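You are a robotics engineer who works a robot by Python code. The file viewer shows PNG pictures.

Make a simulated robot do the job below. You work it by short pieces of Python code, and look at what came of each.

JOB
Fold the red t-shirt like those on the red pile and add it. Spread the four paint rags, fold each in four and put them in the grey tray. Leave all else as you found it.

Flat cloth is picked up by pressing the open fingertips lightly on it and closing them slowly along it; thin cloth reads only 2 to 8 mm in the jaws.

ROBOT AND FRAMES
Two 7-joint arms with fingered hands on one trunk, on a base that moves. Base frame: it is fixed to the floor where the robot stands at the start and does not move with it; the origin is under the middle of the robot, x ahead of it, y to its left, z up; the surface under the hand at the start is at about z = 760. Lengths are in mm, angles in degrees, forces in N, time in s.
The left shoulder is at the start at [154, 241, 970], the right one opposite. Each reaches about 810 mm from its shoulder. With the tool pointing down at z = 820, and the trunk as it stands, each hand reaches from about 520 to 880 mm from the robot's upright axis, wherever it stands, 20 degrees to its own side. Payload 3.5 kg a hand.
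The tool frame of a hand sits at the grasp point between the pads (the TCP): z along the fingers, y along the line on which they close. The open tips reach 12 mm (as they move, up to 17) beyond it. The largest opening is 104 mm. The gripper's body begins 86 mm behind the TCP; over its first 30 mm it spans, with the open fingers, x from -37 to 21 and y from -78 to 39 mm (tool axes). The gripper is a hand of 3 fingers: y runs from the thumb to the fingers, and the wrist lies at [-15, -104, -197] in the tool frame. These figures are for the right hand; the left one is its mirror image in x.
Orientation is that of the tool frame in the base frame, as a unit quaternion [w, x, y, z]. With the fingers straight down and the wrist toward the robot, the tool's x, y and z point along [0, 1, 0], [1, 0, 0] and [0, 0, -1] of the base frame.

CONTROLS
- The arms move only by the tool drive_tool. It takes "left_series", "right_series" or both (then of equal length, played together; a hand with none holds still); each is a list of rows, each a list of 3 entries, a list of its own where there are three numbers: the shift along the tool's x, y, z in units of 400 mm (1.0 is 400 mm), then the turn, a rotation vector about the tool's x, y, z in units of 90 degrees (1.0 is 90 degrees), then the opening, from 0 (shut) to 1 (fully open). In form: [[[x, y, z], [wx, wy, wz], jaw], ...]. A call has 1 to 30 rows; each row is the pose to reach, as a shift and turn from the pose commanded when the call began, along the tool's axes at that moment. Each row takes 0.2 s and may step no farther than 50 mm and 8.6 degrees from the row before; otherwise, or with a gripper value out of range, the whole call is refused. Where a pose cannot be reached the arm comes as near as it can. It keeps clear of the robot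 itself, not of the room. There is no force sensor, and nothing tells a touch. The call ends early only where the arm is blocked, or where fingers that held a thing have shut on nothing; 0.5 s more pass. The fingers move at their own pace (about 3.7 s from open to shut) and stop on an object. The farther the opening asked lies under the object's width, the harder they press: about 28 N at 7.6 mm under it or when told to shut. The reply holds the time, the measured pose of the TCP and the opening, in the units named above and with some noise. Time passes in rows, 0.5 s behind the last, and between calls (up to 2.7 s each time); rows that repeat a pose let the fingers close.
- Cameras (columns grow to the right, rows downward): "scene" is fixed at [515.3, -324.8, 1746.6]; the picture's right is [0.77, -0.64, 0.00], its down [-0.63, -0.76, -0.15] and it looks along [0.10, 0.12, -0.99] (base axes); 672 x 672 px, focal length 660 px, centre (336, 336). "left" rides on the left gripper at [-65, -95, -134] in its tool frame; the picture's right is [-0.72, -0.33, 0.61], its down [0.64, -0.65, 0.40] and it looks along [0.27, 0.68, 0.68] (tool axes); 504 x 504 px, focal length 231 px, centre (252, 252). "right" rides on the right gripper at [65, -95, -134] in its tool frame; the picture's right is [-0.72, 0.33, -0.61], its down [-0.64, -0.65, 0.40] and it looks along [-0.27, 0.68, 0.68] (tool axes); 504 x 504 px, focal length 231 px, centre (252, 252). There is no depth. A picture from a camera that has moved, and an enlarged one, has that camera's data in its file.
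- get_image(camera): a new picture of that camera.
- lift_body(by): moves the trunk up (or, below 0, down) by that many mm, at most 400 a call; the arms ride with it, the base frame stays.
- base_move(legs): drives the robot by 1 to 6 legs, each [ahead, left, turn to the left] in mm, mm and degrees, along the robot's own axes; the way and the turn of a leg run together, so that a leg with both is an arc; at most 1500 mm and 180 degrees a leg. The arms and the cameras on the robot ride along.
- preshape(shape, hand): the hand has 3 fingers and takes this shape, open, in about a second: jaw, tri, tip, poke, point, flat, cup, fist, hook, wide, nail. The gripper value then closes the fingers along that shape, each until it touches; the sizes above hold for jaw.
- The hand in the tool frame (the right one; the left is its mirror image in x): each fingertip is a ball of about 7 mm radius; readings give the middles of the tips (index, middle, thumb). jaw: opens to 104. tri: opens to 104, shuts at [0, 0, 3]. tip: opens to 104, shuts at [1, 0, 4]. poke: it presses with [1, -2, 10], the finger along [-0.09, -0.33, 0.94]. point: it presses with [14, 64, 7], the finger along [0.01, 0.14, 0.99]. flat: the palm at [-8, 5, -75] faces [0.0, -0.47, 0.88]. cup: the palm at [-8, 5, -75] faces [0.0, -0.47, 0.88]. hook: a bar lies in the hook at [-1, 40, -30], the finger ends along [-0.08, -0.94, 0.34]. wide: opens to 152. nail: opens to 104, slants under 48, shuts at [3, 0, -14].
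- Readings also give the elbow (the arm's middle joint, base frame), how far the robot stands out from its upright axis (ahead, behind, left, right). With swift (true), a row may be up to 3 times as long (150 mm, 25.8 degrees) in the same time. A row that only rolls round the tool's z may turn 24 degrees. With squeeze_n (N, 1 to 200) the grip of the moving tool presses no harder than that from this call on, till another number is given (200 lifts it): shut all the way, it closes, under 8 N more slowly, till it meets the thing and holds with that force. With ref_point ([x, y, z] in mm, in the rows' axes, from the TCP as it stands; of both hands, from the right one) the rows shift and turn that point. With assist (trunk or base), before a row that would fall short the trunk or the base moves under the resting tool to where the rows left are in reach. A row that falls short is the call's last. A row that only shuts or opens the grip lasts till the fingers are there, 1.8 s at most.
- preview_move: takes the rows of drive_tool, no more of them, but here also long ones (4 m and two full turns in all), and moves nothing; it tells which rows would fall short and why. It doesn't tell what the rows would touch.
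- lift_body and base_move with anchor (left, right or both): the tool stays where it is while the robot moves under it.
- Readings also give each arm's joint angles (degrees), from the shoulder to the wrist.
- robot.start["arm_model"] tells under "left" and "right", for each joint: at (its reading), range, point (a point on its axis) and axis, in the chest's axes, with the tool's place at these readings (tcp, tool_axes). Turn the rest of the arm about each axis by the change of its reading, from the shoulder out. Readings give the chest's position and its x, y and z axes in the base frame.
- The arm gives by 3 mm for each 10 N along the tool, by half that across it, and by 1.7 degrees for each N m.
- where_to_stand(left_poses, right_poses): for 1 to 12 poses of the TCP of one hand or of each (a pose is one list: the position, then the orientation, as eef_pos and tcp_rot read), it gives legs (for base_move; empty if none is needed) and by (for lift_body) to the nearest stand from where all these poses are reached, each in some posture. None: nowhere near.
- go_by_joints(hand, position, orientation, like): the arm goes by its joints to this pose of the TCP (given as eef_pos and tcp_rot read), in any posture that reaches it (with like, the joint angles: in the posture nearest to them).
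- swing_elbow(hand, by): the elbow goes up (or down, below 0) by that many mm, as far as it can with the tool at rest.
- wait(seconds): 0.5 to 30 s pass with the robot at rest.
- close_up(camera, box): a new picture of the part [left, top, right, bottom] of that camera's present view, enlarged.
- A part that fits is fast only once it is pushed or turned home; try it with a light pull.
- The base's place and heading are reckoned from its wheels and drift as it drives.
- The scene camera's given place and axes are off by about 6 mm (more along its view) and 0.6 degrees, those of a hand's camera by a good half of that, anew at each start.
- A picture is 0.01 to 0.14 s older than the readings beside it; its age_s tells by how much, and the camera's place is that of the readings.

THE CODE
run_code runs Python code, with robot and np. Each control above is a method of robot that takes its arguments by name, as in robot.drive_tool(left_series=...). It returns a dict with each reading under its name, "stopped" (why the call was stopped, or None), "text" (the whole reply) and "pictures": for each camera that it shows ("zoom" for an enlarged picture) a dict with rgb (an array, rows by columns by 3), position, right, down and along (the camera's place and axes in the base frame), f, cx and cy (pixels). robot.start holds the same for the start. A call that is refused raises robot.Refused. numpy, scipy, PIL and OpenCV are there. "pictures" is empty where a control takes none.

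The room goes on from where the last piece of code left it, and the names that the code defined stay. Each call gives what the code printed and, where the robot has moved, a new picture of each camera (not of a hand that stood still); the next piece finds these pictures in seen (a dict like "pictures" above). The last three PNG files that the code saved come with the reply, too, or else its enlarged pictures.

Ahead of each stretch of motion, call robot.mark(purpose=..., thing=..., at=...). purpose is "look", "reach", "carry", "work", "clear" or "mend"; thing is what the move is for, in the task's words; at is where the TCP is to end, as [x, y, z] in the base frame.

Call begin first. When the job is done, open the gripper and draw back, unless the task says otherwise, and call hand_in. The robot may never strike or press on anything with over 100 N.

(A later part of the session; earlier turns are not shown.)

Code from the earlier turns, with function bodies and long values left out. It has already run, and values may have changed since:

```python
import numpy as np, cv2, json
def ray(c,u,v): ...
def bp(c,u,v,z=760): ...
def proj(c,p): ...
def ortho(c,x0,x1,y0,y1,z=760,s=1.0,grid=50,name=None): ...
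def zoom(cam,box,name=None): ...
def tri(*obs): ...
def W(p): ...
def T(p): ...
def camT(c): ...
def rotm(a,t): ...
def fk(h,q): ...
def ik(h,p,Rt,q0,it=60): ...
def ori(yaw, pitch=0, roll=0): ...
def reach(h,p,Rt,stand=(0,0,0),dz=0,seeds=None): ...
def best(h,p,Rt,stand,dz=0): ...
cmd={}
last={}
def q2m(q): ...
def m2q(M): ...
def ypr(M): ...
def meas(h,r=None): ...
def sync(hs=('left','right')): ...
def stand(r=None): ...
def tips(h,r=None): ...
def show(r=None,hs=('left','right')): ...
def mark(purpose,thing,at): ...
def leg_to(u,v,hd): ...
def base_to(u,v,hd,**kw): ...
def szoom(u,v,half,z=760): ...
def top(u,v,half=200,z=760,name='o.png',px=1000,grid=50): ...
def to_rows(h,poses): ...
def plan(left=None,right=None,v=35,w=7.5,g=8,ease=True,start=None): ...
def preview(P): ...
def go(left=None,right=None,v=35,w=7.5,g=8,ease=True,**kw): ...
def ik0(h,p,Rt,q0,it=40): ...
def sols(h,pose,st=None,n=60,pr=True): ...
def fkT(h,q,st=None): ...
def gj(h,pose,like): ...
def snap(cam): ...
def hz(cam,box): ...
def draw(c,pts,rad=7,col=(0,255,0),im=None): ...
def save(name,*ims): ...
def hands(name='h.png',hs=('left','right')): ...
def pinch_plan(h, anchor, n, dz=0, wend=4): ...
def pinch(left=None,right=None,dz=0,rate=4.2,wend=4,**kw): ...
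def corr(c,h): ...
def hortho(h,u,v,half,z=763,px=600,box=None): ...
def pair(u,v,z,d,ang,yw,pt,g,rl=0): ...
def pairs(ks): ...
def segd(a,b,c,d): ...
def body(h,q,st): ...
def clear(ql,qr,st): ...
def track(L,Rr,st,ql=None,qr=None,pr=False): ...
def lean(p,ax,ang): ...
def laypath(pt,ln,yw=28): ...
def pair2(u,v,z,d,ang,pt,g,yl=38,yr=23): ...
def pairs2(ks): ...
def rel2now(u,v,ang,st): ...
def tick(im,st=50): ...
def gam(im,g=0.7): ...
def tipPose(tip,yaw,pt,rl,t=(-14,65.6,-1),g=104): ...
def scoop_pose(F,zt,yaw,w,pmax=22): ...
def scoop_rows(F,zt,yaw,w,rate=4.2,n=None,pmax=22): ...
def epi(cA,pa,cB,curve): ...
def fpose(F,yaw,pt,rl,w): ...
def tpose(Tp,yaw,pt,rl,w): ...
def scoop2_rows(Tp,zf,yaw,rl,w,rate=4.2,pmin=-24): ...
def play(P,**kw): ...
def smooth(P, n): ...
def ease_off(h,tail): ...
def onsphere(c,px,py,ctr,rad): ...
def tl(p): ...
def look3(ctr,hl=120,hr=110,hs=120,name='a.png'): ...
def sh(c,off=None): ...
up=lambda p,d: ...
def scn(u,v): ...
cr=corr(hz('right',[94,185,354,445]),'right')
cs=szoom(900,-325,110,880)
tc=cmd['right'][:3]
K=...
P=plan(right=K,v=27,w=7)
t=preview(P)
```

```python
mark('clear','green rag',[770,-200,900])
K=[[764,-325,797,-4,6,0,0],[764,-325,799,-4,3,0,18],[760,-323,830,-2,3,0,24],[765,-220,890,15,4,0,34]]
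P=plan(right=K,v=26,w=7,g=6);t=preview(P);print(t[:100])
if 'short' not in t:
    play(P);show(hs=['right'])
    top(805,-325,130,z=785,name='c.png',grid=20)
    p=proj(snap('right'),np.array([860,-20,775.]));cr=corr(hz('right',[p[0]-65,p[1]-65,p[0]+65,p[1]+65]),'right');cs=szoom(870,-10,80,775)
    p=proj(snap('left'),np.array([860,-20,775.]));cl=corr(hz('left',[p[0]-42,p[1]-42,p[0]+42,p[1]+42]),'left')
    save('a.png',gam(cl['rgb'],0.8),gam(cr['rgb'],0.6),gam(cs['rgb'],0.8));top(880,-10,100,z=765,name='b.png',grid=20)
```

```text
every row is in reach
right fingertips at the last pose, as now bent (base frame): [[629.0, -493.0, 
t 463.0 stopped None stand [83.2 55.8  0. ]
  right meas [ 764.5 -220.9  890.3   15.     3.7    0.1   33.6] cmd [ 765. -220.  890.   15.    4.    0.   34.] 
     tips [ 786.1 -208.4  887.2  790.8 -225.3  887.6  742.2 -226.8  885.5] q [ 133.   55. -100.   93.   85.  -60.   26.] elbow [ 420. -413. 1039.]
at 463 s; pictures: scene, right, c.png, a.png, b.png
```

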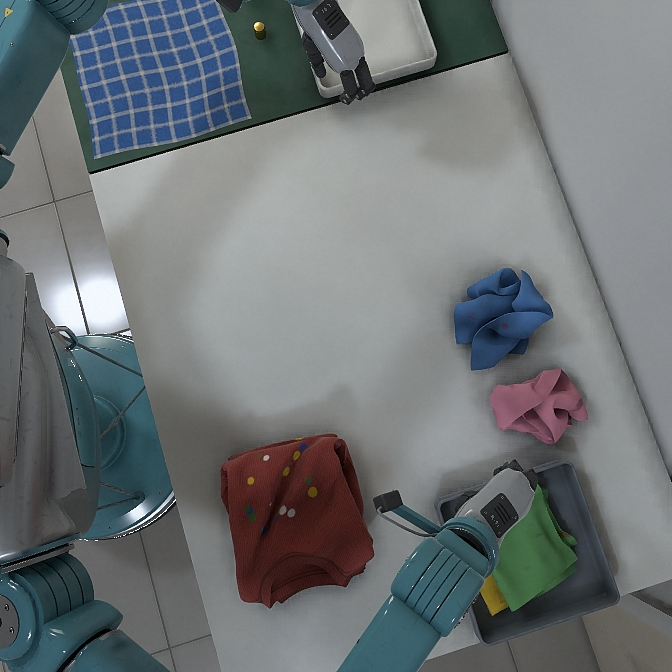

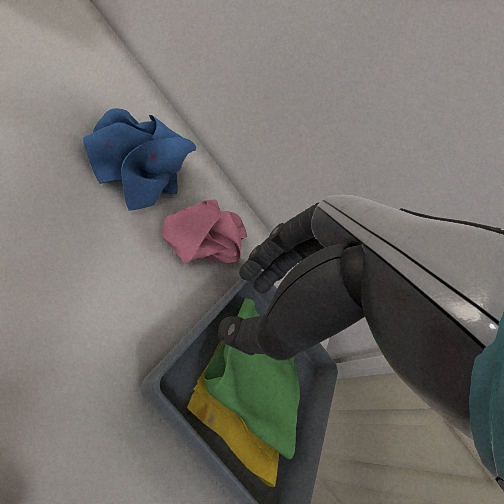

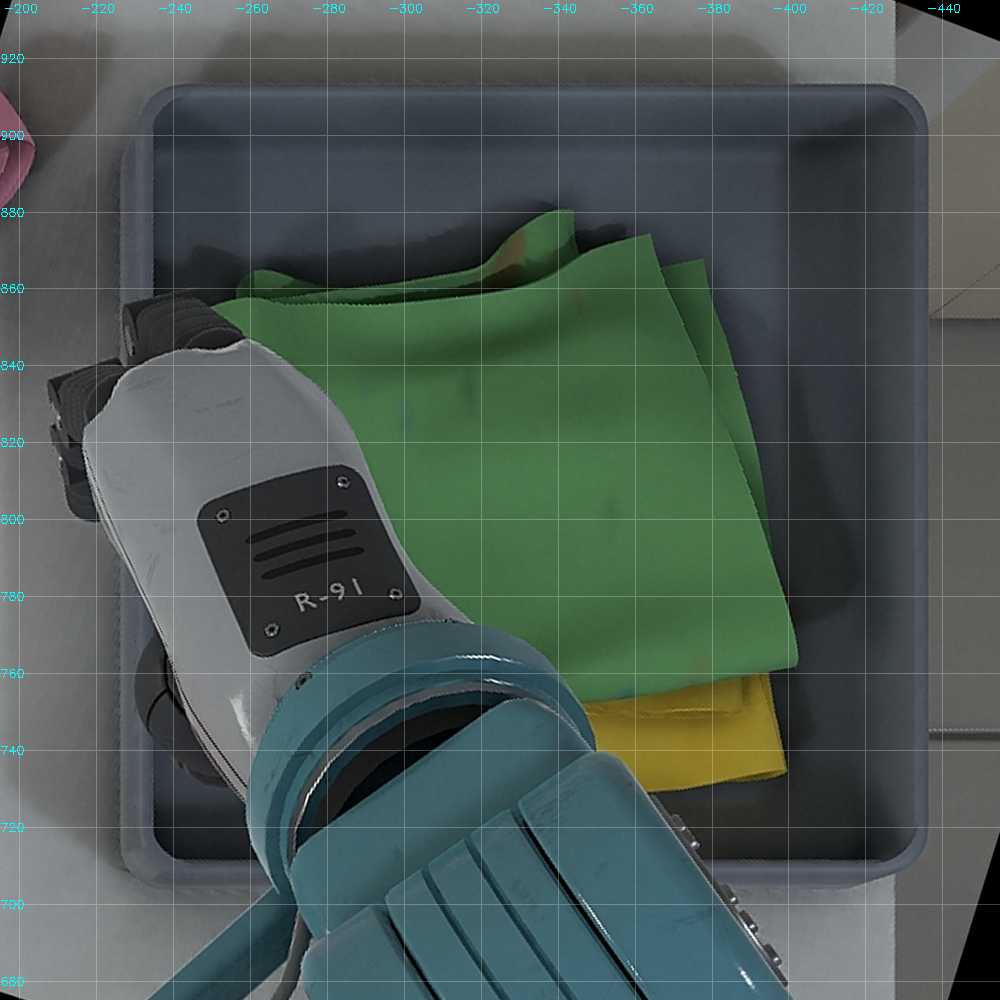

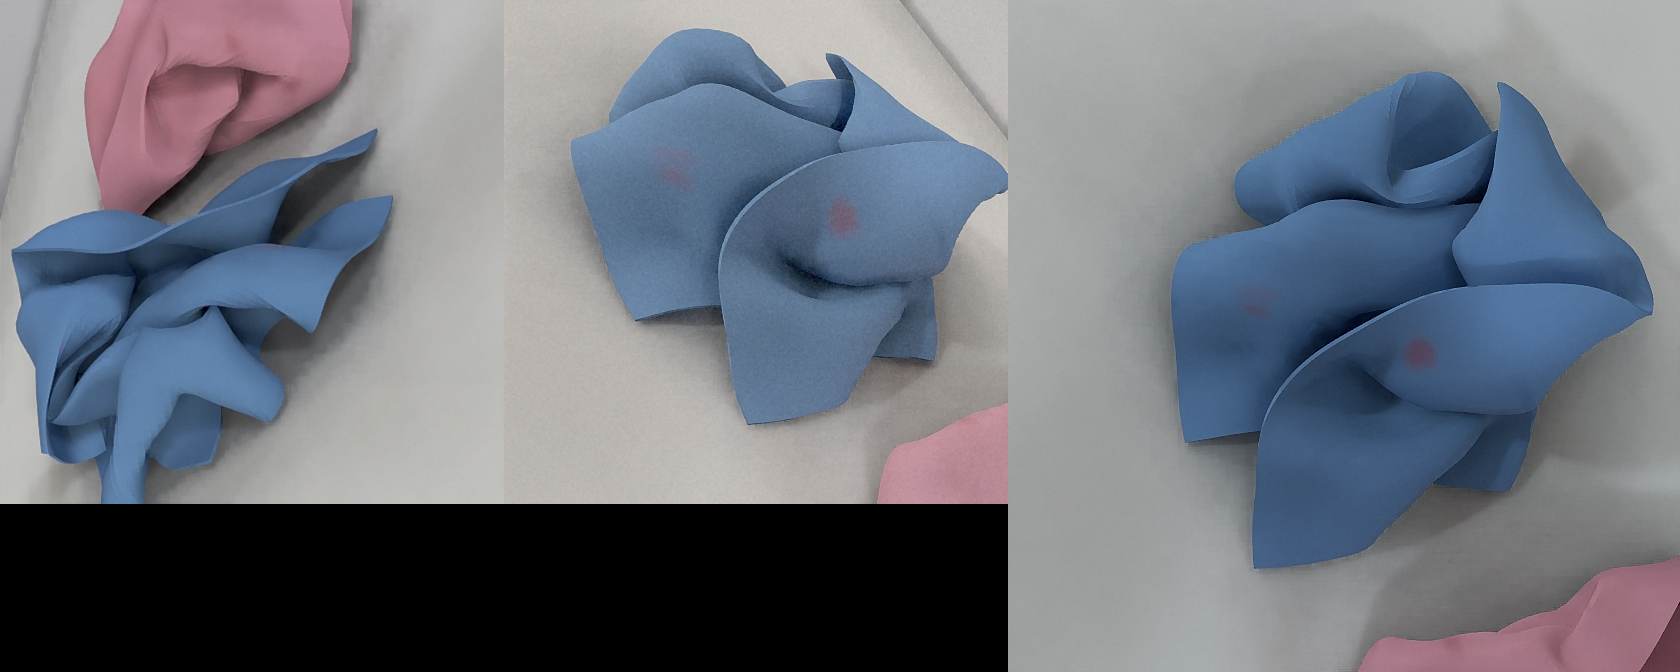

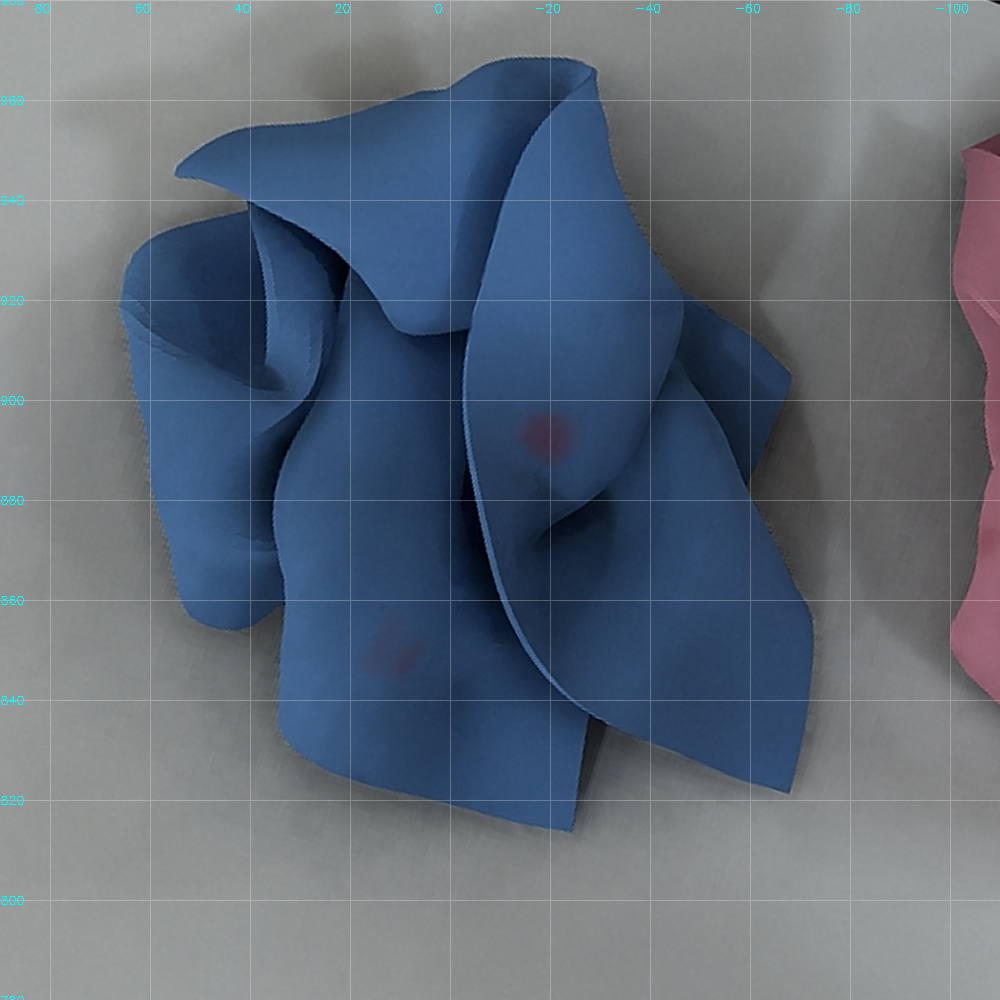

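```python
print('B1',tri((cl,376,129),(cr,244,424)),'B2',tri((cl,392,196),(cr,132,320)))
e1=[(376,129),(365,148),(335,160),(300,172),(283,192),(272,225)]
for pa in [(238,395),(228,360),(219,320),(216,270)]: print('e1',pa,epi(cr,pa,cl,e1))
e1b=[(376,129),(350,143),(325,156),(285,157),(245,178)]
for pa in [(280,420),(332,410)]: print('e1b',pa,epi(cr,pa,cl,e1b))
e2=[(392,196),(385,228),(355,253),(335,280),(315,331)]
for pa in [(122,295),(105,258),(88,215),(68,150)]: print('e2',pa,epi(cr,pa,cl,e2))
save('a.png',gam(hz('right',[105,165,185,225][:2]+[175,235])['rgb'],0.45))
```

```text
B1 (array([819.5, -71.5, 769.5]), [0.3, 0.3]) B2 (array([812.3, -29. , 769.1]), [0.2, 0.2])
e1 (238, 395) (array([823.2, -62.6, 770.8]), [0.1, 0.1])
e1 (228, 360) (array([824.7, -53.5, 776.5]), [0.1, 0.1])
e1 (219, 320) (array([827. , -43.6, 782.9]), [0.0, 0.0])
e1 (216, 270) (array([831.6, -32.4, 791.3]), [0.0, 0.0])
e1b (280, 420) (array([830.7, -74.2, 769.3]), [0.0, 0.0])
e1b (332, 410) (array([847.5, -78. , 771.9]), [0.1, 0.1])
e2 (122, 295) (array([817.2, -18.4, 766.5]), [0.0, 0.0])
e2 (105, 258) (array([817.5,  -8.5, 771.6]), [0.0, 0.0])
e2 (88, 215) (array([818.7,   2.6, 777.2]), [0.0, 0.0])
e2 (68, 150) (array([824.6,  21.7, 782.1]), [0.0, 0.0])
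at 463 s; pictures: a.png
```

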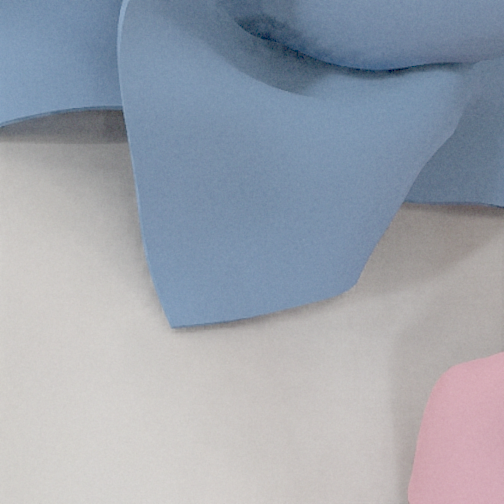

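```python
pg=tpose((812,-59,765),12,3,0,29);pg[2]=769.3;print(np.round(pg,1))
P=plan(right=[[810,-110,860,13,3,0,30],up(pg,45)],left=[[700,340,900,-45,0,-5,40],[665,320,930,-30,2,-15,44]],v=30);t=preview(P);print(t[:100])
if 'short' not in t:
    mark('reach','blue rag',pg[:3])
    play(P);show(hs=['right'])
    save('b.png',hortho('right',835,-50,55,z=768))
```

```text
[833.3 -54.5 769.3  12.    3.    0.   29. ]
every row is in reach
left fingertips at the last pose, as now bent (base frame): [[746.0, 16.0, 929
t 465.1 stopped None stand [83.2 55.8  0. ]
  right meas [832.3 -55.  814.1  12.3   3.1  -0.2  30.1] cmd [833.3 -54.5 814.3  12.    3.    0.   29. ] 
     tips [851.5 -45.3 811.5 855.8 -60.8 811.8 810.2 -59.8 809.4] q [ 123.   25. -102.   75.   74.  -55.   46.] elbow [ 517. -282. 1022.]
at 465 s; pictures: scene, right, left, b.png
```

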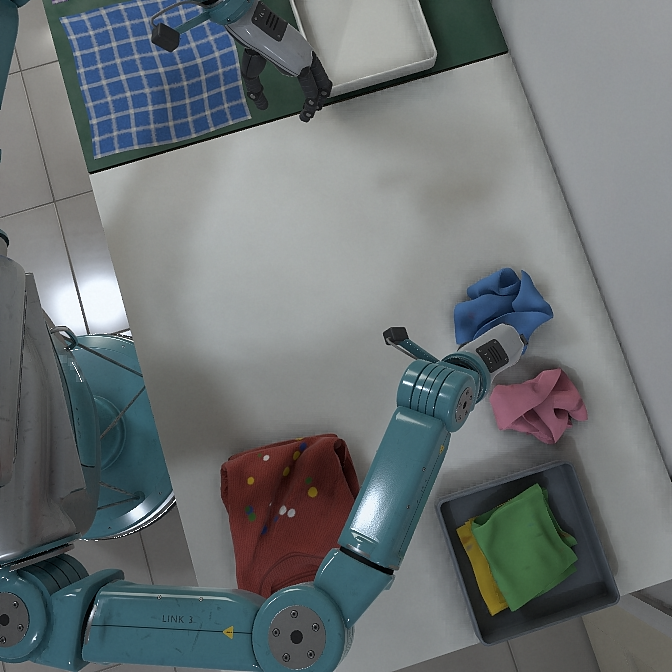

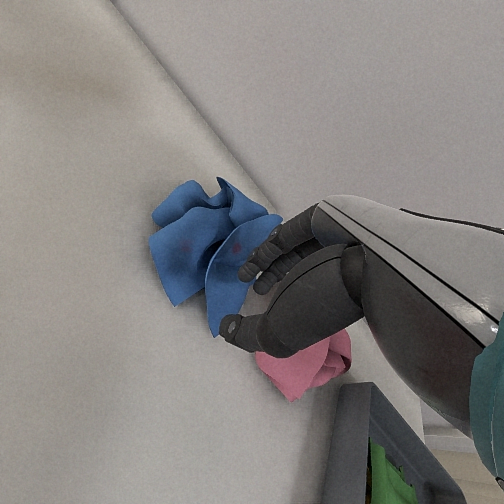

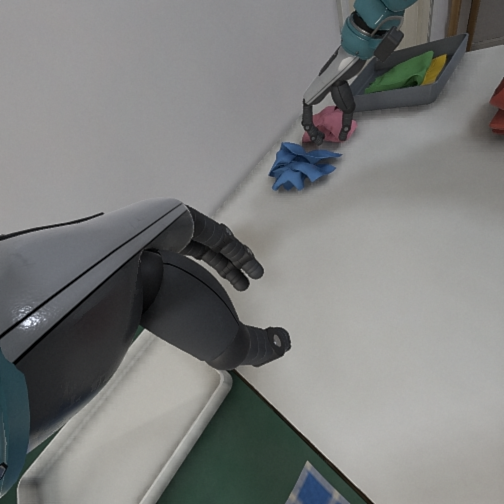

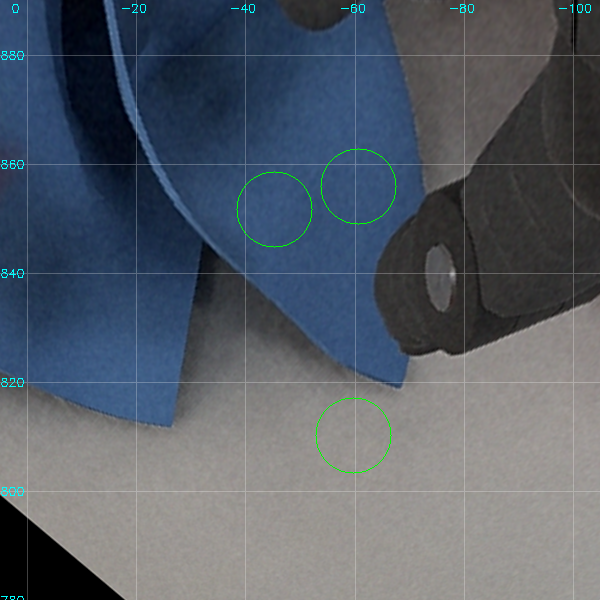

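```python
pg=[833,-50.5,769.3,12,3,0,29]
go(right=[up(pg,20),pg],v=20);show(hs=['right'])
a=gam(hz('right',[154,210,314,370])['rgb'],0.55)
r=pinch(right=1,dz=-0.6,squeeze_n=12);show(hs=['right'])
b=gam(hz('right',[154,210,314,370])['rgb'],0.55)
save('a.png',a,b)
```

```text
t 466.2 stopped None stand [83.2 55.8  0. ]
  right meas [832.1 -50.6 773.5  12.3   3.2  -0.1  30.6] cmd [833.  -50.5 769.3  12.    3.    0.   29. ] 
     tips [851.3 -40.9 770.9 855.6 -56.4 771.2 810.  -55.4 768.7] q [ 119.   24. -105.   74.   70.  -51.   50.] elbow [ 521. -279. 1005.]
t 468.5 stopped None stand [83.2 55.8  0. ]
  right meas [844.6 -48.7 770.8  12.3   3.3  -0.2   9.2] cmd [845.2 -47.9 769.4  12.    3.    0.    0. ] 
     tips [851.1 -41.3 768.3 853.6 -58.  769.4 838.9 -48.9 769.2] q [ 118.   22. -104.   70.   71.  -50.   46.] elbow [ 525. -267. 1000.]
at 468 s; pictures: scene, right, a.png
```

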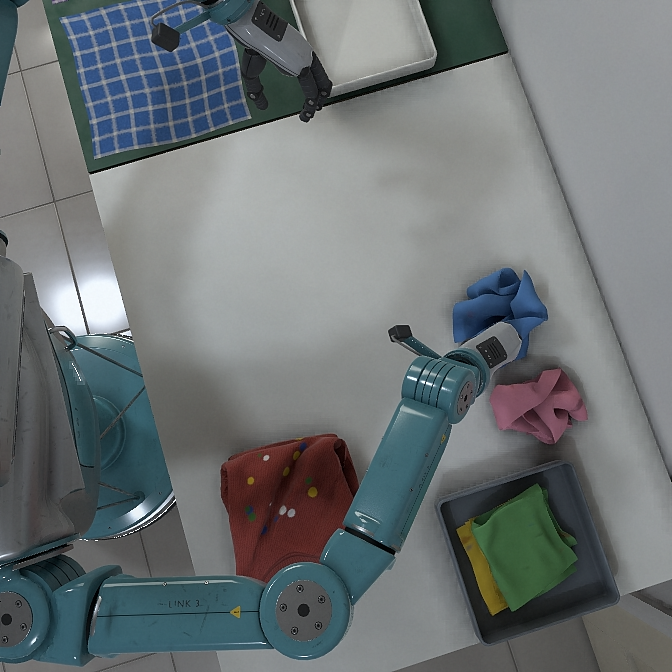

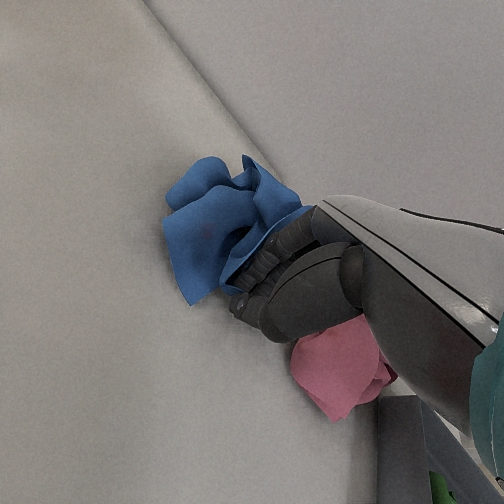

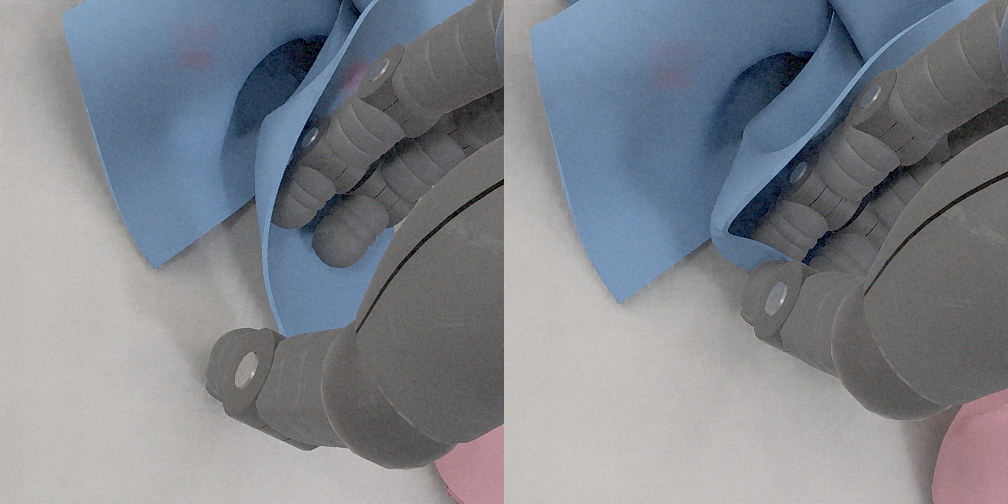

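```python
mark('work','blue rag',[660,90,1112])
A=ease_off('right',[(0,1,16),(-1,4,34)])
st=dict(cmd);st['right']=A[-1]
K=[[835,-25,880,14,4,0,0],[760,45,1010,20,6,0,0],[660,90,1112,28,8,0,0]]
P=plan(right=K,v=34,start=st);B=P['right'];B=np.vstack([B[:-1],B[-2]*0.35+B[-1]*0.65,B[-1]])
t=preview({'right':np.vstack([A,B])});print(t[:100])
if 'short' not in t:
    play({'right':np.vstack([A,B])});show()
```

```text
every row is in reach
right fingertips at the last pose, as now bent (base frame): [[651.0, -165.0, 
t 472.6 stopped None stand [83.2 55.8  0. ]
  left meas [665.1 320.1 930.4 -30.    2.1 -14.8  41.9] cmd [665. 320. 930. -30.   2. -15.  44.] 
     tips [685.5 300.4 929.7 695.  313.4 924.4 639.7 332.9 926.6] q [127.  66. -83. 101. 108. -69.  11.] elbow [ 375.  565. 1015.]
  right meas [ 659.4   89.1 1112.7   28.1    7.8   -0.     3.7] cmd [ 660.   90. 1112.   28.    8.    0.    0.] 
     tips [ 663.5   97.1 1110.3  668.6   81.7 1111.7  654.6   87.3 1111.1] q [153.  13. -83.  77.  97. -79.  43.] elbow [ 461. -220. 1173.]
at 473 s; pictures: scene, right
```

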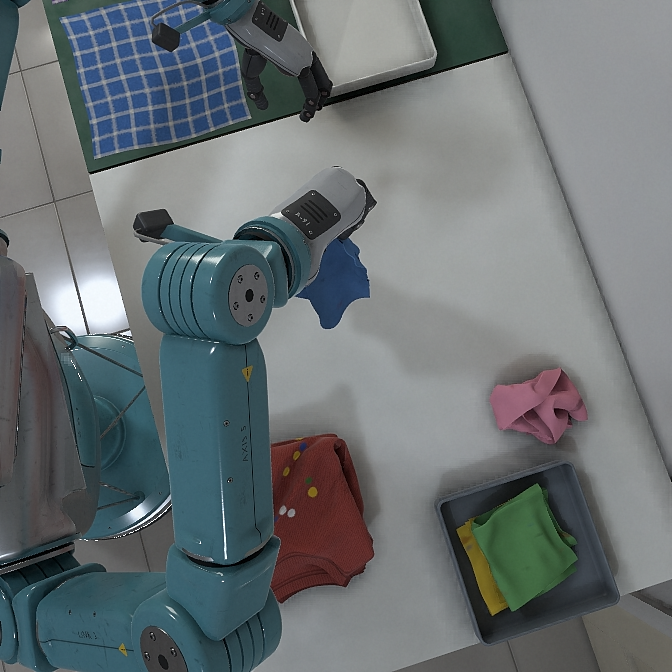

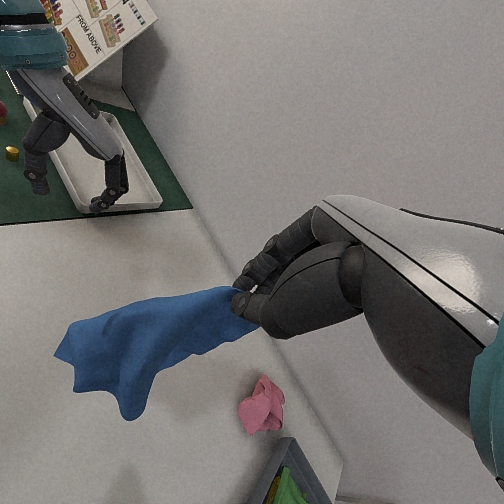

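```python
cl,cr,cs=look3([660,90,890],hl=110,hr=130,hs=120)
```

```text
at 476 s; pictures: a.png
```

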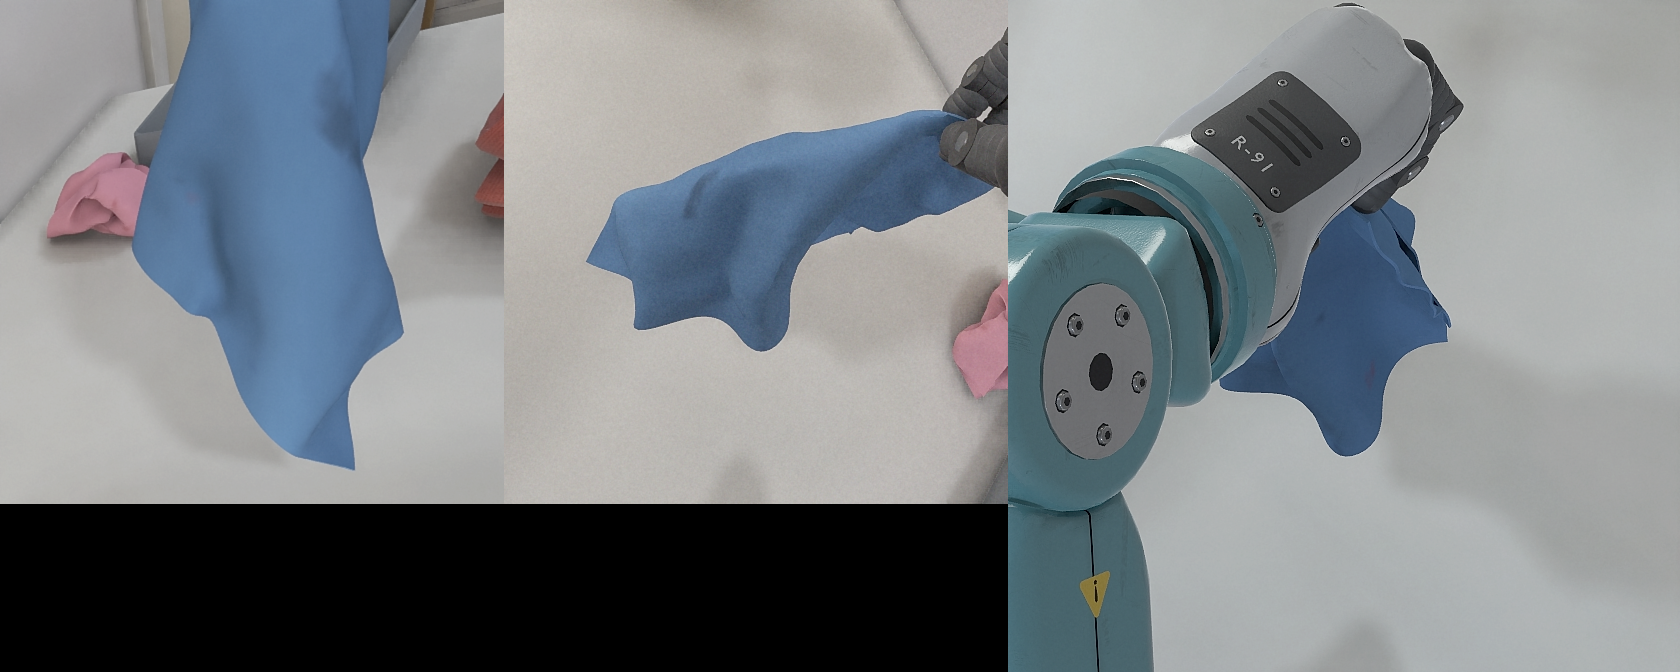

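```python
print('bottom',tri((cl,354,470),(cr,83,262)))
tc=cmd['right'][:3]
print(onsphere(cs,440,325,tc,220),onsphere(cs,440,342,tc,220),onsphere(cr,347,233,tc,220))
cs2=szoom(695,85,42,890);cr2=corr(hz('right',[150,300,260,410]),'right')
save('a.png',gam(cs2['rgb'],0.55),gam(cr2['rgb'],0.55),gam(snap('left')['rgb'],0.7))
```

```text
bottom (array([596.1, 145.6, 815.3]), [0.1, 0.1])
[array([ 655. ,   -7.3, 1309.3]), array([706.1,  80.8, 897.1])] [array([ 653.9,  -10.9, 1307.4]), array([703.6,  73.2, 897. ])] [array([ 508.7,   97.1, 1271.5]), array([719.6,  66.5, 901.5])]
at 476 s; pictures: a.png
```

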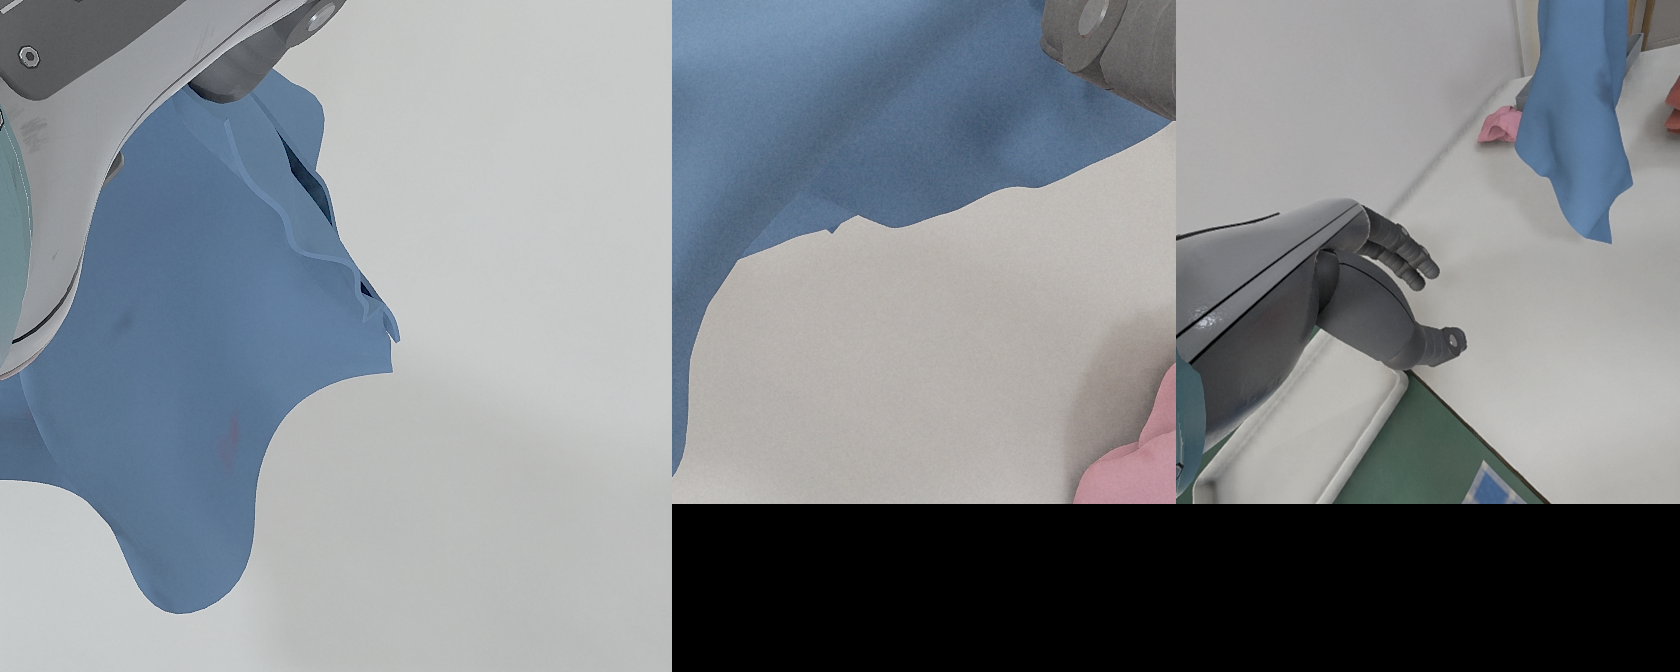

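```python
K=[[662,85,1060,30,8,0,0],[668,72,1030,42,8,0,0],[675,50,1028,105,8,0,0]]
P=plan(right=K,v=18,w=6);t=preview(P);print(t[:200])
if 'short' not in t:
    play(P);show(hs=['right'])
```

```text
every row is in reach
right fingertips at the last pose, as now bent (base frame): [[637.0, -206.0, 1026.0], [653.0, -211.0, 1027.0], [641.0, -219.0, 1027.0]]
t 479.9 stopped None stand [83.2 55.8  0. ]
  right meas [ 673.9   49.3 1028.2  105.     8.4   -0.     3.9] cmd [ 675.   50. 1028.  105.    8.    0.    0.] 
     tips [ 667.7   54.9 1026.1  683.1   56.6 1027.3  675.5   45.4 1026.9] q [127.  10. -64.  50. 123. -96. -51.] elbow [ 522. -210. 1067.]
at 480 s; pictures: scene, right
```

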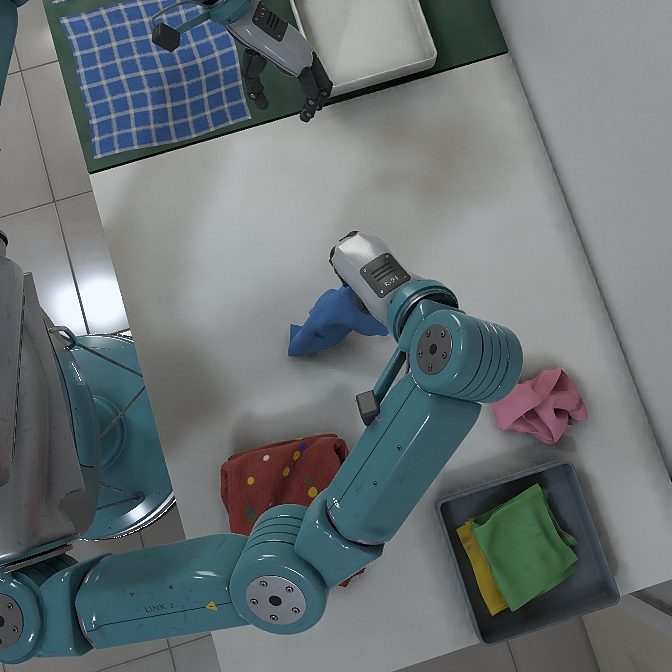

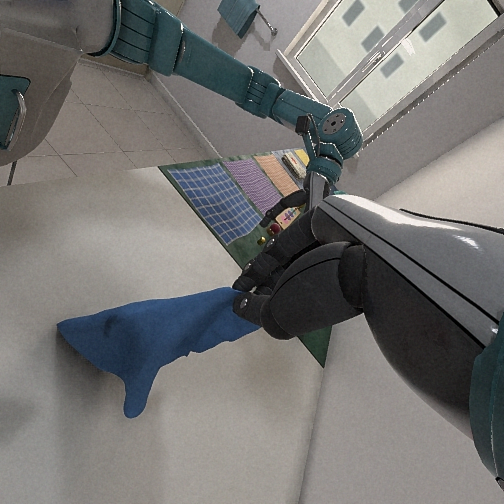

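```python
cl,cr,cs=look3([670,80,850],hl=100,hr=130,hs=110)
```

```text
at 481 s; pictures: a.png
```

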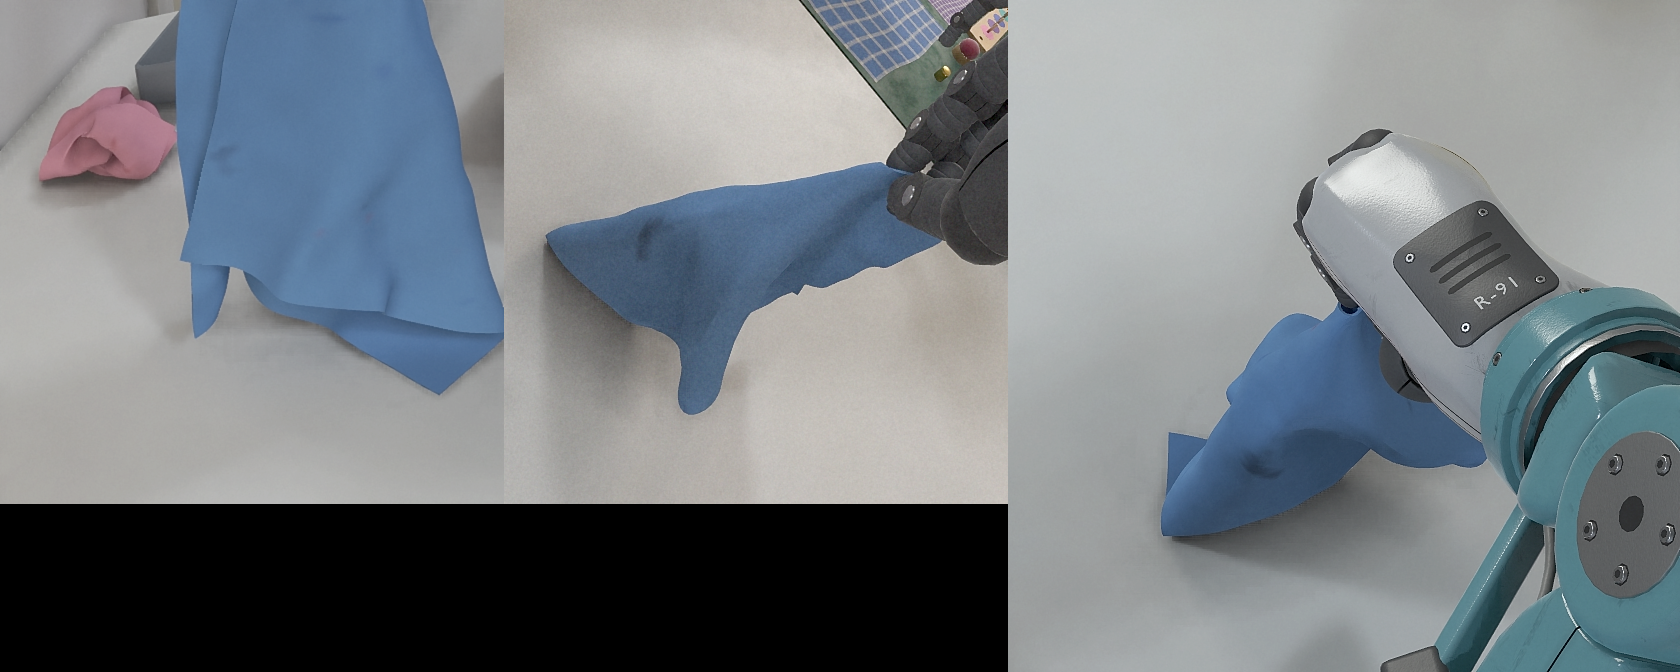

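```python
print(cmd)
cl,cr,cs=look3([670,80,850],hl=100,hr=130,hs=110)
```

```text
{'left': array([665., 320., 930., -30.,   2., -15.,  44.]), 'right': array([ 675.,   50., 1028.,  105.,    8.,    0.,    0.])}
at 481 s; pictures: a.png
```

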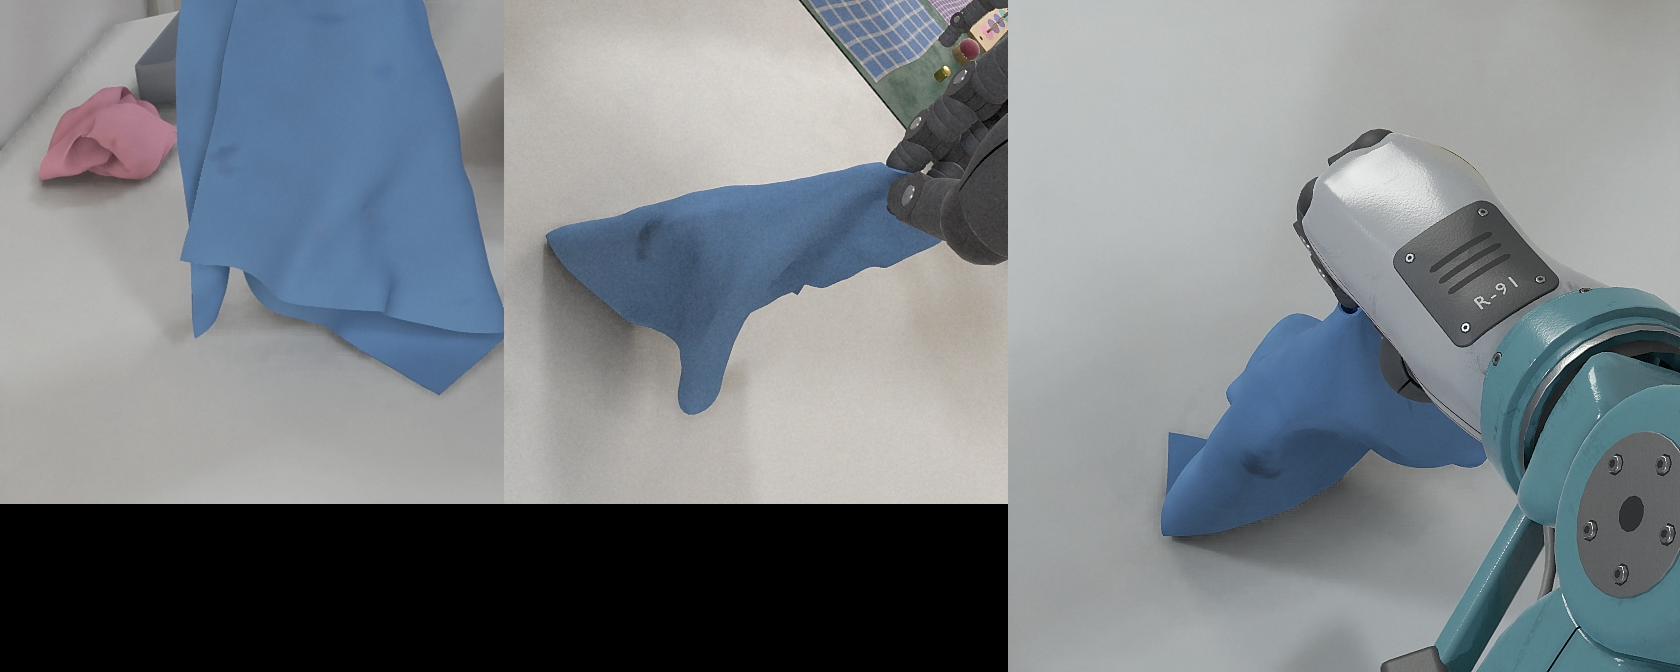

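```python
G=cmd['right'][:3]
for rad in (200,210,220,230): print(rad,onsphere(cl,181,260,G,rad))
print('tip',tri((cl,181,260),(cr,293,293)),tri((cl,195,337),(cr,293,293)))
print('bottom',tri((cl,439,394),(cs,1168-1008,433)))
o,d=ray(cl,181,260);print(o,d)
pts=[o+d*t for t in np.arange(200,420,20)]
imr=gam(cr['rgb'],0.7).copy();ims=gam(cs['rgb'],0.8).copy()
for p in pts:
    print(p.round(),round(np.linalg.norm(p-G)))
    for c,im in((cr,imr),(cs,ims)):
        q=proj(c,p);cv2.circle(im,(int(q[0]),int(q[1])),3,(255,0,0),-1);cv2.putText(im,str(int(np.linalg.norm(p-o))),(int(q[0])+4,int(q[1])),0,0.4,(255,0,0),1)
save('a.png',gam(snap('left')['rgb'],0.75),imr,ims)
```

```text
200 [array([623.5, 237.5, 981.2]), array([719.4,  62.9, 833.4])]
210 [array([617.4, 248.4, 990.5]), array([725.4,  51.9, 824.1])]
220 [array([611.8, 258.7, 999.2]), array([731.1,  41.6, 815.4])]
230 [array([ 606.4,  268.6, 1007.5]), array([736.5,  31.8, 807.1])]
tip (array([707.8,  83.1, 850.5]), [0.4, 0.4]) (array([706.3, 100.2, 812. ]), [9.6, 9.6])
bottom (array([584.8,  77.6, 771.3]), [0.6, 0.6])
[ 564.3  345.1 1072.3] [ 0.4 -0.7 -0.6]
[642. 204. 953.] 175
[649. 190. 941.] 167
[657. 176. 929.] 161
[665. 162. 917.] 158
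[673. 148. 905.] 157
[680. 134. 894.] 159
[688. 120. 882.] 163
[696. 106. 870.] 169
[704.  92. 858.] 178
[711.  78. 846.] 188
[719.  64. 834.] 199
at 481 s; pictures: a.png
```

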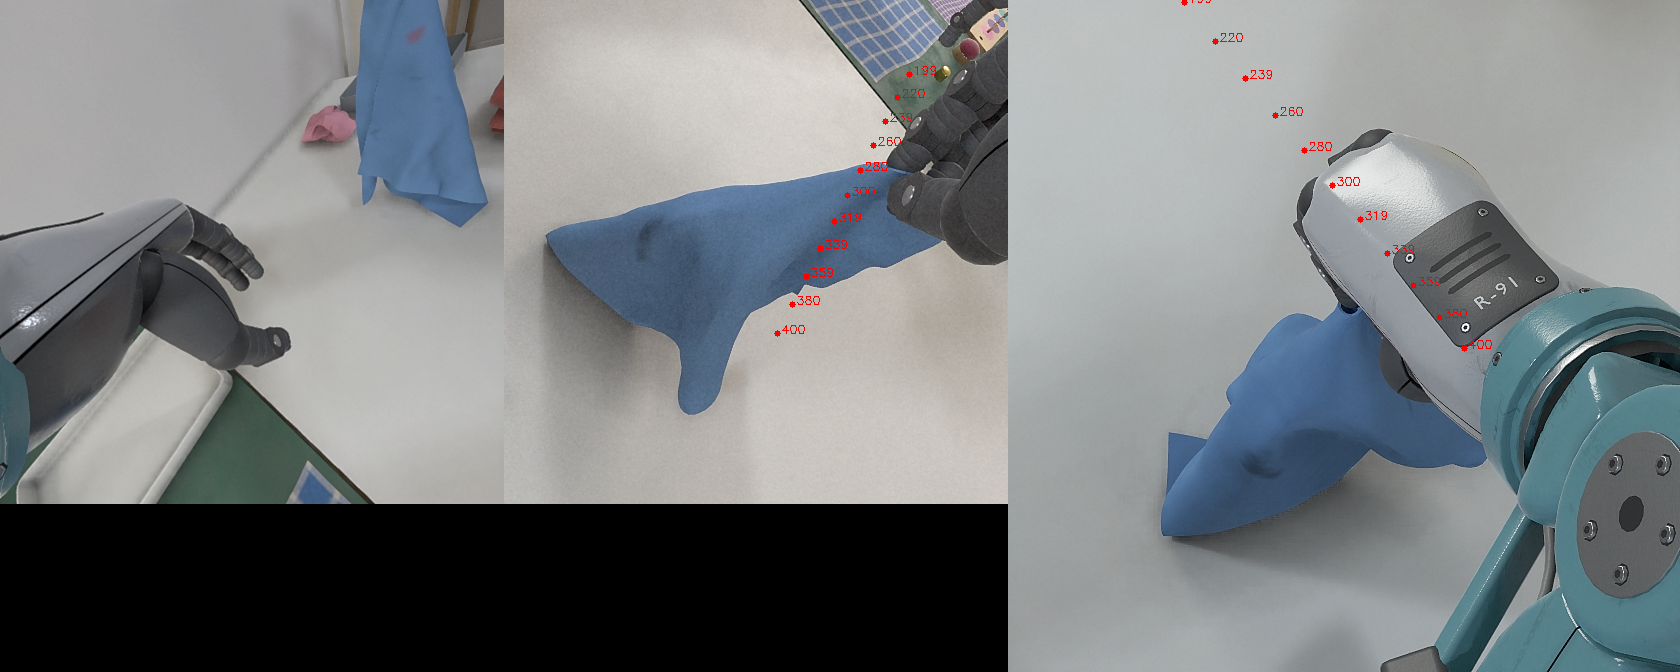

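```python
a=corr(hz('left',[330,0,504,174]),'left');b=corr(hz('left',[340,130,440,230]),'left')
p=proj(snap('right'),np.array([707.8,83,850.]));print(p)
c=corr(hz('right',[p[0]-70,p[1]-70,p[0]+70,p[1]+70]),'right')
def enh(im,g=0.7):
    x=im.astype(np.float32);lo,hi=np.percentile(x,1),np.percentile(x,99.5);return (np.clip((x-lo)/(hi-lo),0,1)**g*255).astype(np.uint8)
save('a.png',enh(a['rgb']),enh(b['rgb']),enh(c['rgb']))
print(tips('right'))
```

```text
[186.3 353.3]
[[ 667.7   54.9 1026.1]
 [ 683.1   56.6 1027.3]
 [ 675.5   45.4 1026.9]]
at 481 s; pictures: a.png
```

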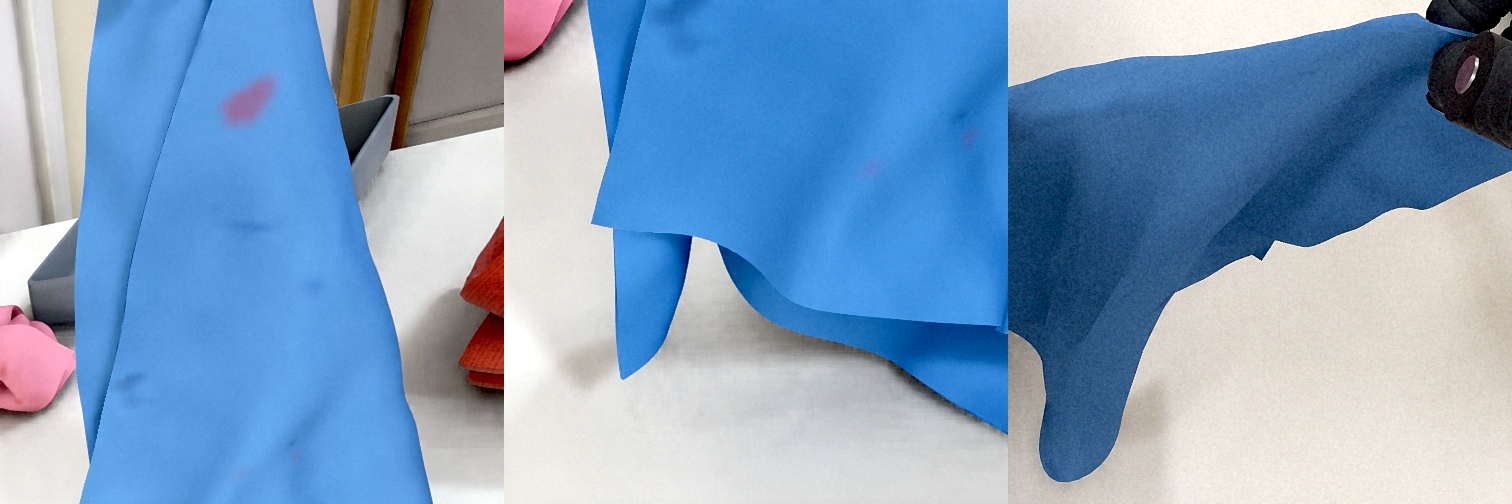

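```python
C=np.array([707.8,83.1,850.5])
sil=[(1168-1008,535),(1175-1008,490),(1205-1008,440),(1230-1008,405),(1227-1008,392),(1240-1008,370),(1255-1008,345),(1275-1008,318),(1295-1008,313),(1318-1008,321),(1338-1008,310)]
ims=gam(cs['rgb'],0.8).copy();imr=gam(cr['rgb'],0.7).copy()
for k,(px,py) in enumerate([(181,260),(215,264),(245,268),(285,297),(330,310),(385,315),(450,327),(195,337)]):
    o,d=ray(cl,px,py)
    for t in np.arange(280,460,20):
        p=o+d*t
        for c,im in((cr,imr),(cs,ims)):
            q=proj(c,p);cv2.circle(im,(int(q[0]),int(q[1])),2,(255,0,0) if t%100 else (255,255,0),-1)
    print((px,py),[ (t,(o+d*t).round().tolist(),round(np.linalg.norm(o+d*t-G))) for t in(320,340,360,380)])
print(tri((cl,195,337),(cr,196,412)))
save('a.png',imr,ims)
print(last['r']['left_joint angles'],last['r']['right_joint angles'])
print([ (j['range']) for j in robot.start['arm_model']['left']['joints']] if 'joints' in robot.start['arm_model']['left'] else robot.start['arm_model']['left'].keys())
```

```text
(181, 260) [(320, [688.0, 120.0, 882.0], 163), (340, [696.0, 106.0, 870.0], 169), (360, [704.0, 92.0, 858.0], 178), (380, [711.0, 78.0, 846.0], 188)]
(215, 264) [(320, [674.0, 116.0, 877.0], 164), (340, [681.0, 102.0, 865.0], 171), (360, [688.0, 88.0, 853.0], 179), (380, [695.0, 73.0, 841.0], 190)]
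(245, 268) [(320, [662.0, 114.0, 874.0], 167), (340, [668.0, 99.0, 862.0], 174), (360, [674.0, 85.0, 849.0], 182), (380, [680.0, 70.0, 837.0], 192)]
(285, 297) [(320, [644.0, 117.0, 862.0], 181), (340, [649.0, 103.0, 849.0], 188), (360, [654.0, 89.0, 836.0], 197), (380, [659.0, 74.0, 823.0], 207)]
(330, 310) [(320, [626.0, 117.0, 857.0], 190), (340, [630.0, 102.0, 843.0], 197), (360, [634.0, 88.0, 830.0], 206), (380, [638.0, 74.0, 817.0], 216)]
(385, 315) [(320, [607.0, 114.0, 855.0], 197), (340, [610.0, 100.0, 841.0], 204), (360, [612.0, 85.0, 828.0], 213), (380, [615.0, 71.0, 814.0], 223)]
(450, 327) [(320, [585.0, 114.0, 852.0], 208), (340, [587.0, 100.0, 838.0], 215), (360, [588.0, 85.0, 824.0], 224), (380, [589.0, 71.0, 811.0], 235)]
(195, 337) [(320, [675.0, 140.0, 853.0], 197), (340, [682.0, 127.0, 840.0], 204), (360, [689.0, 114.0, 826.0], 213), (380, [696.0, 101.0, 812.0], 223)]
(array([734.2,  30.9, 736.9]), [0.4, 0.4])
[126.6, 66.3, -82.7, 100.8, 108.4, -68.7, 11.1] [127.0, 10.4, -64.4, 49.6, 123.3, -95.7, -50.6]
dict_keys(['at', 'range', 'point', 'axis', 'slides', 'tcp', 'tool_axes'])
at 481 s; pictures: a.png
```

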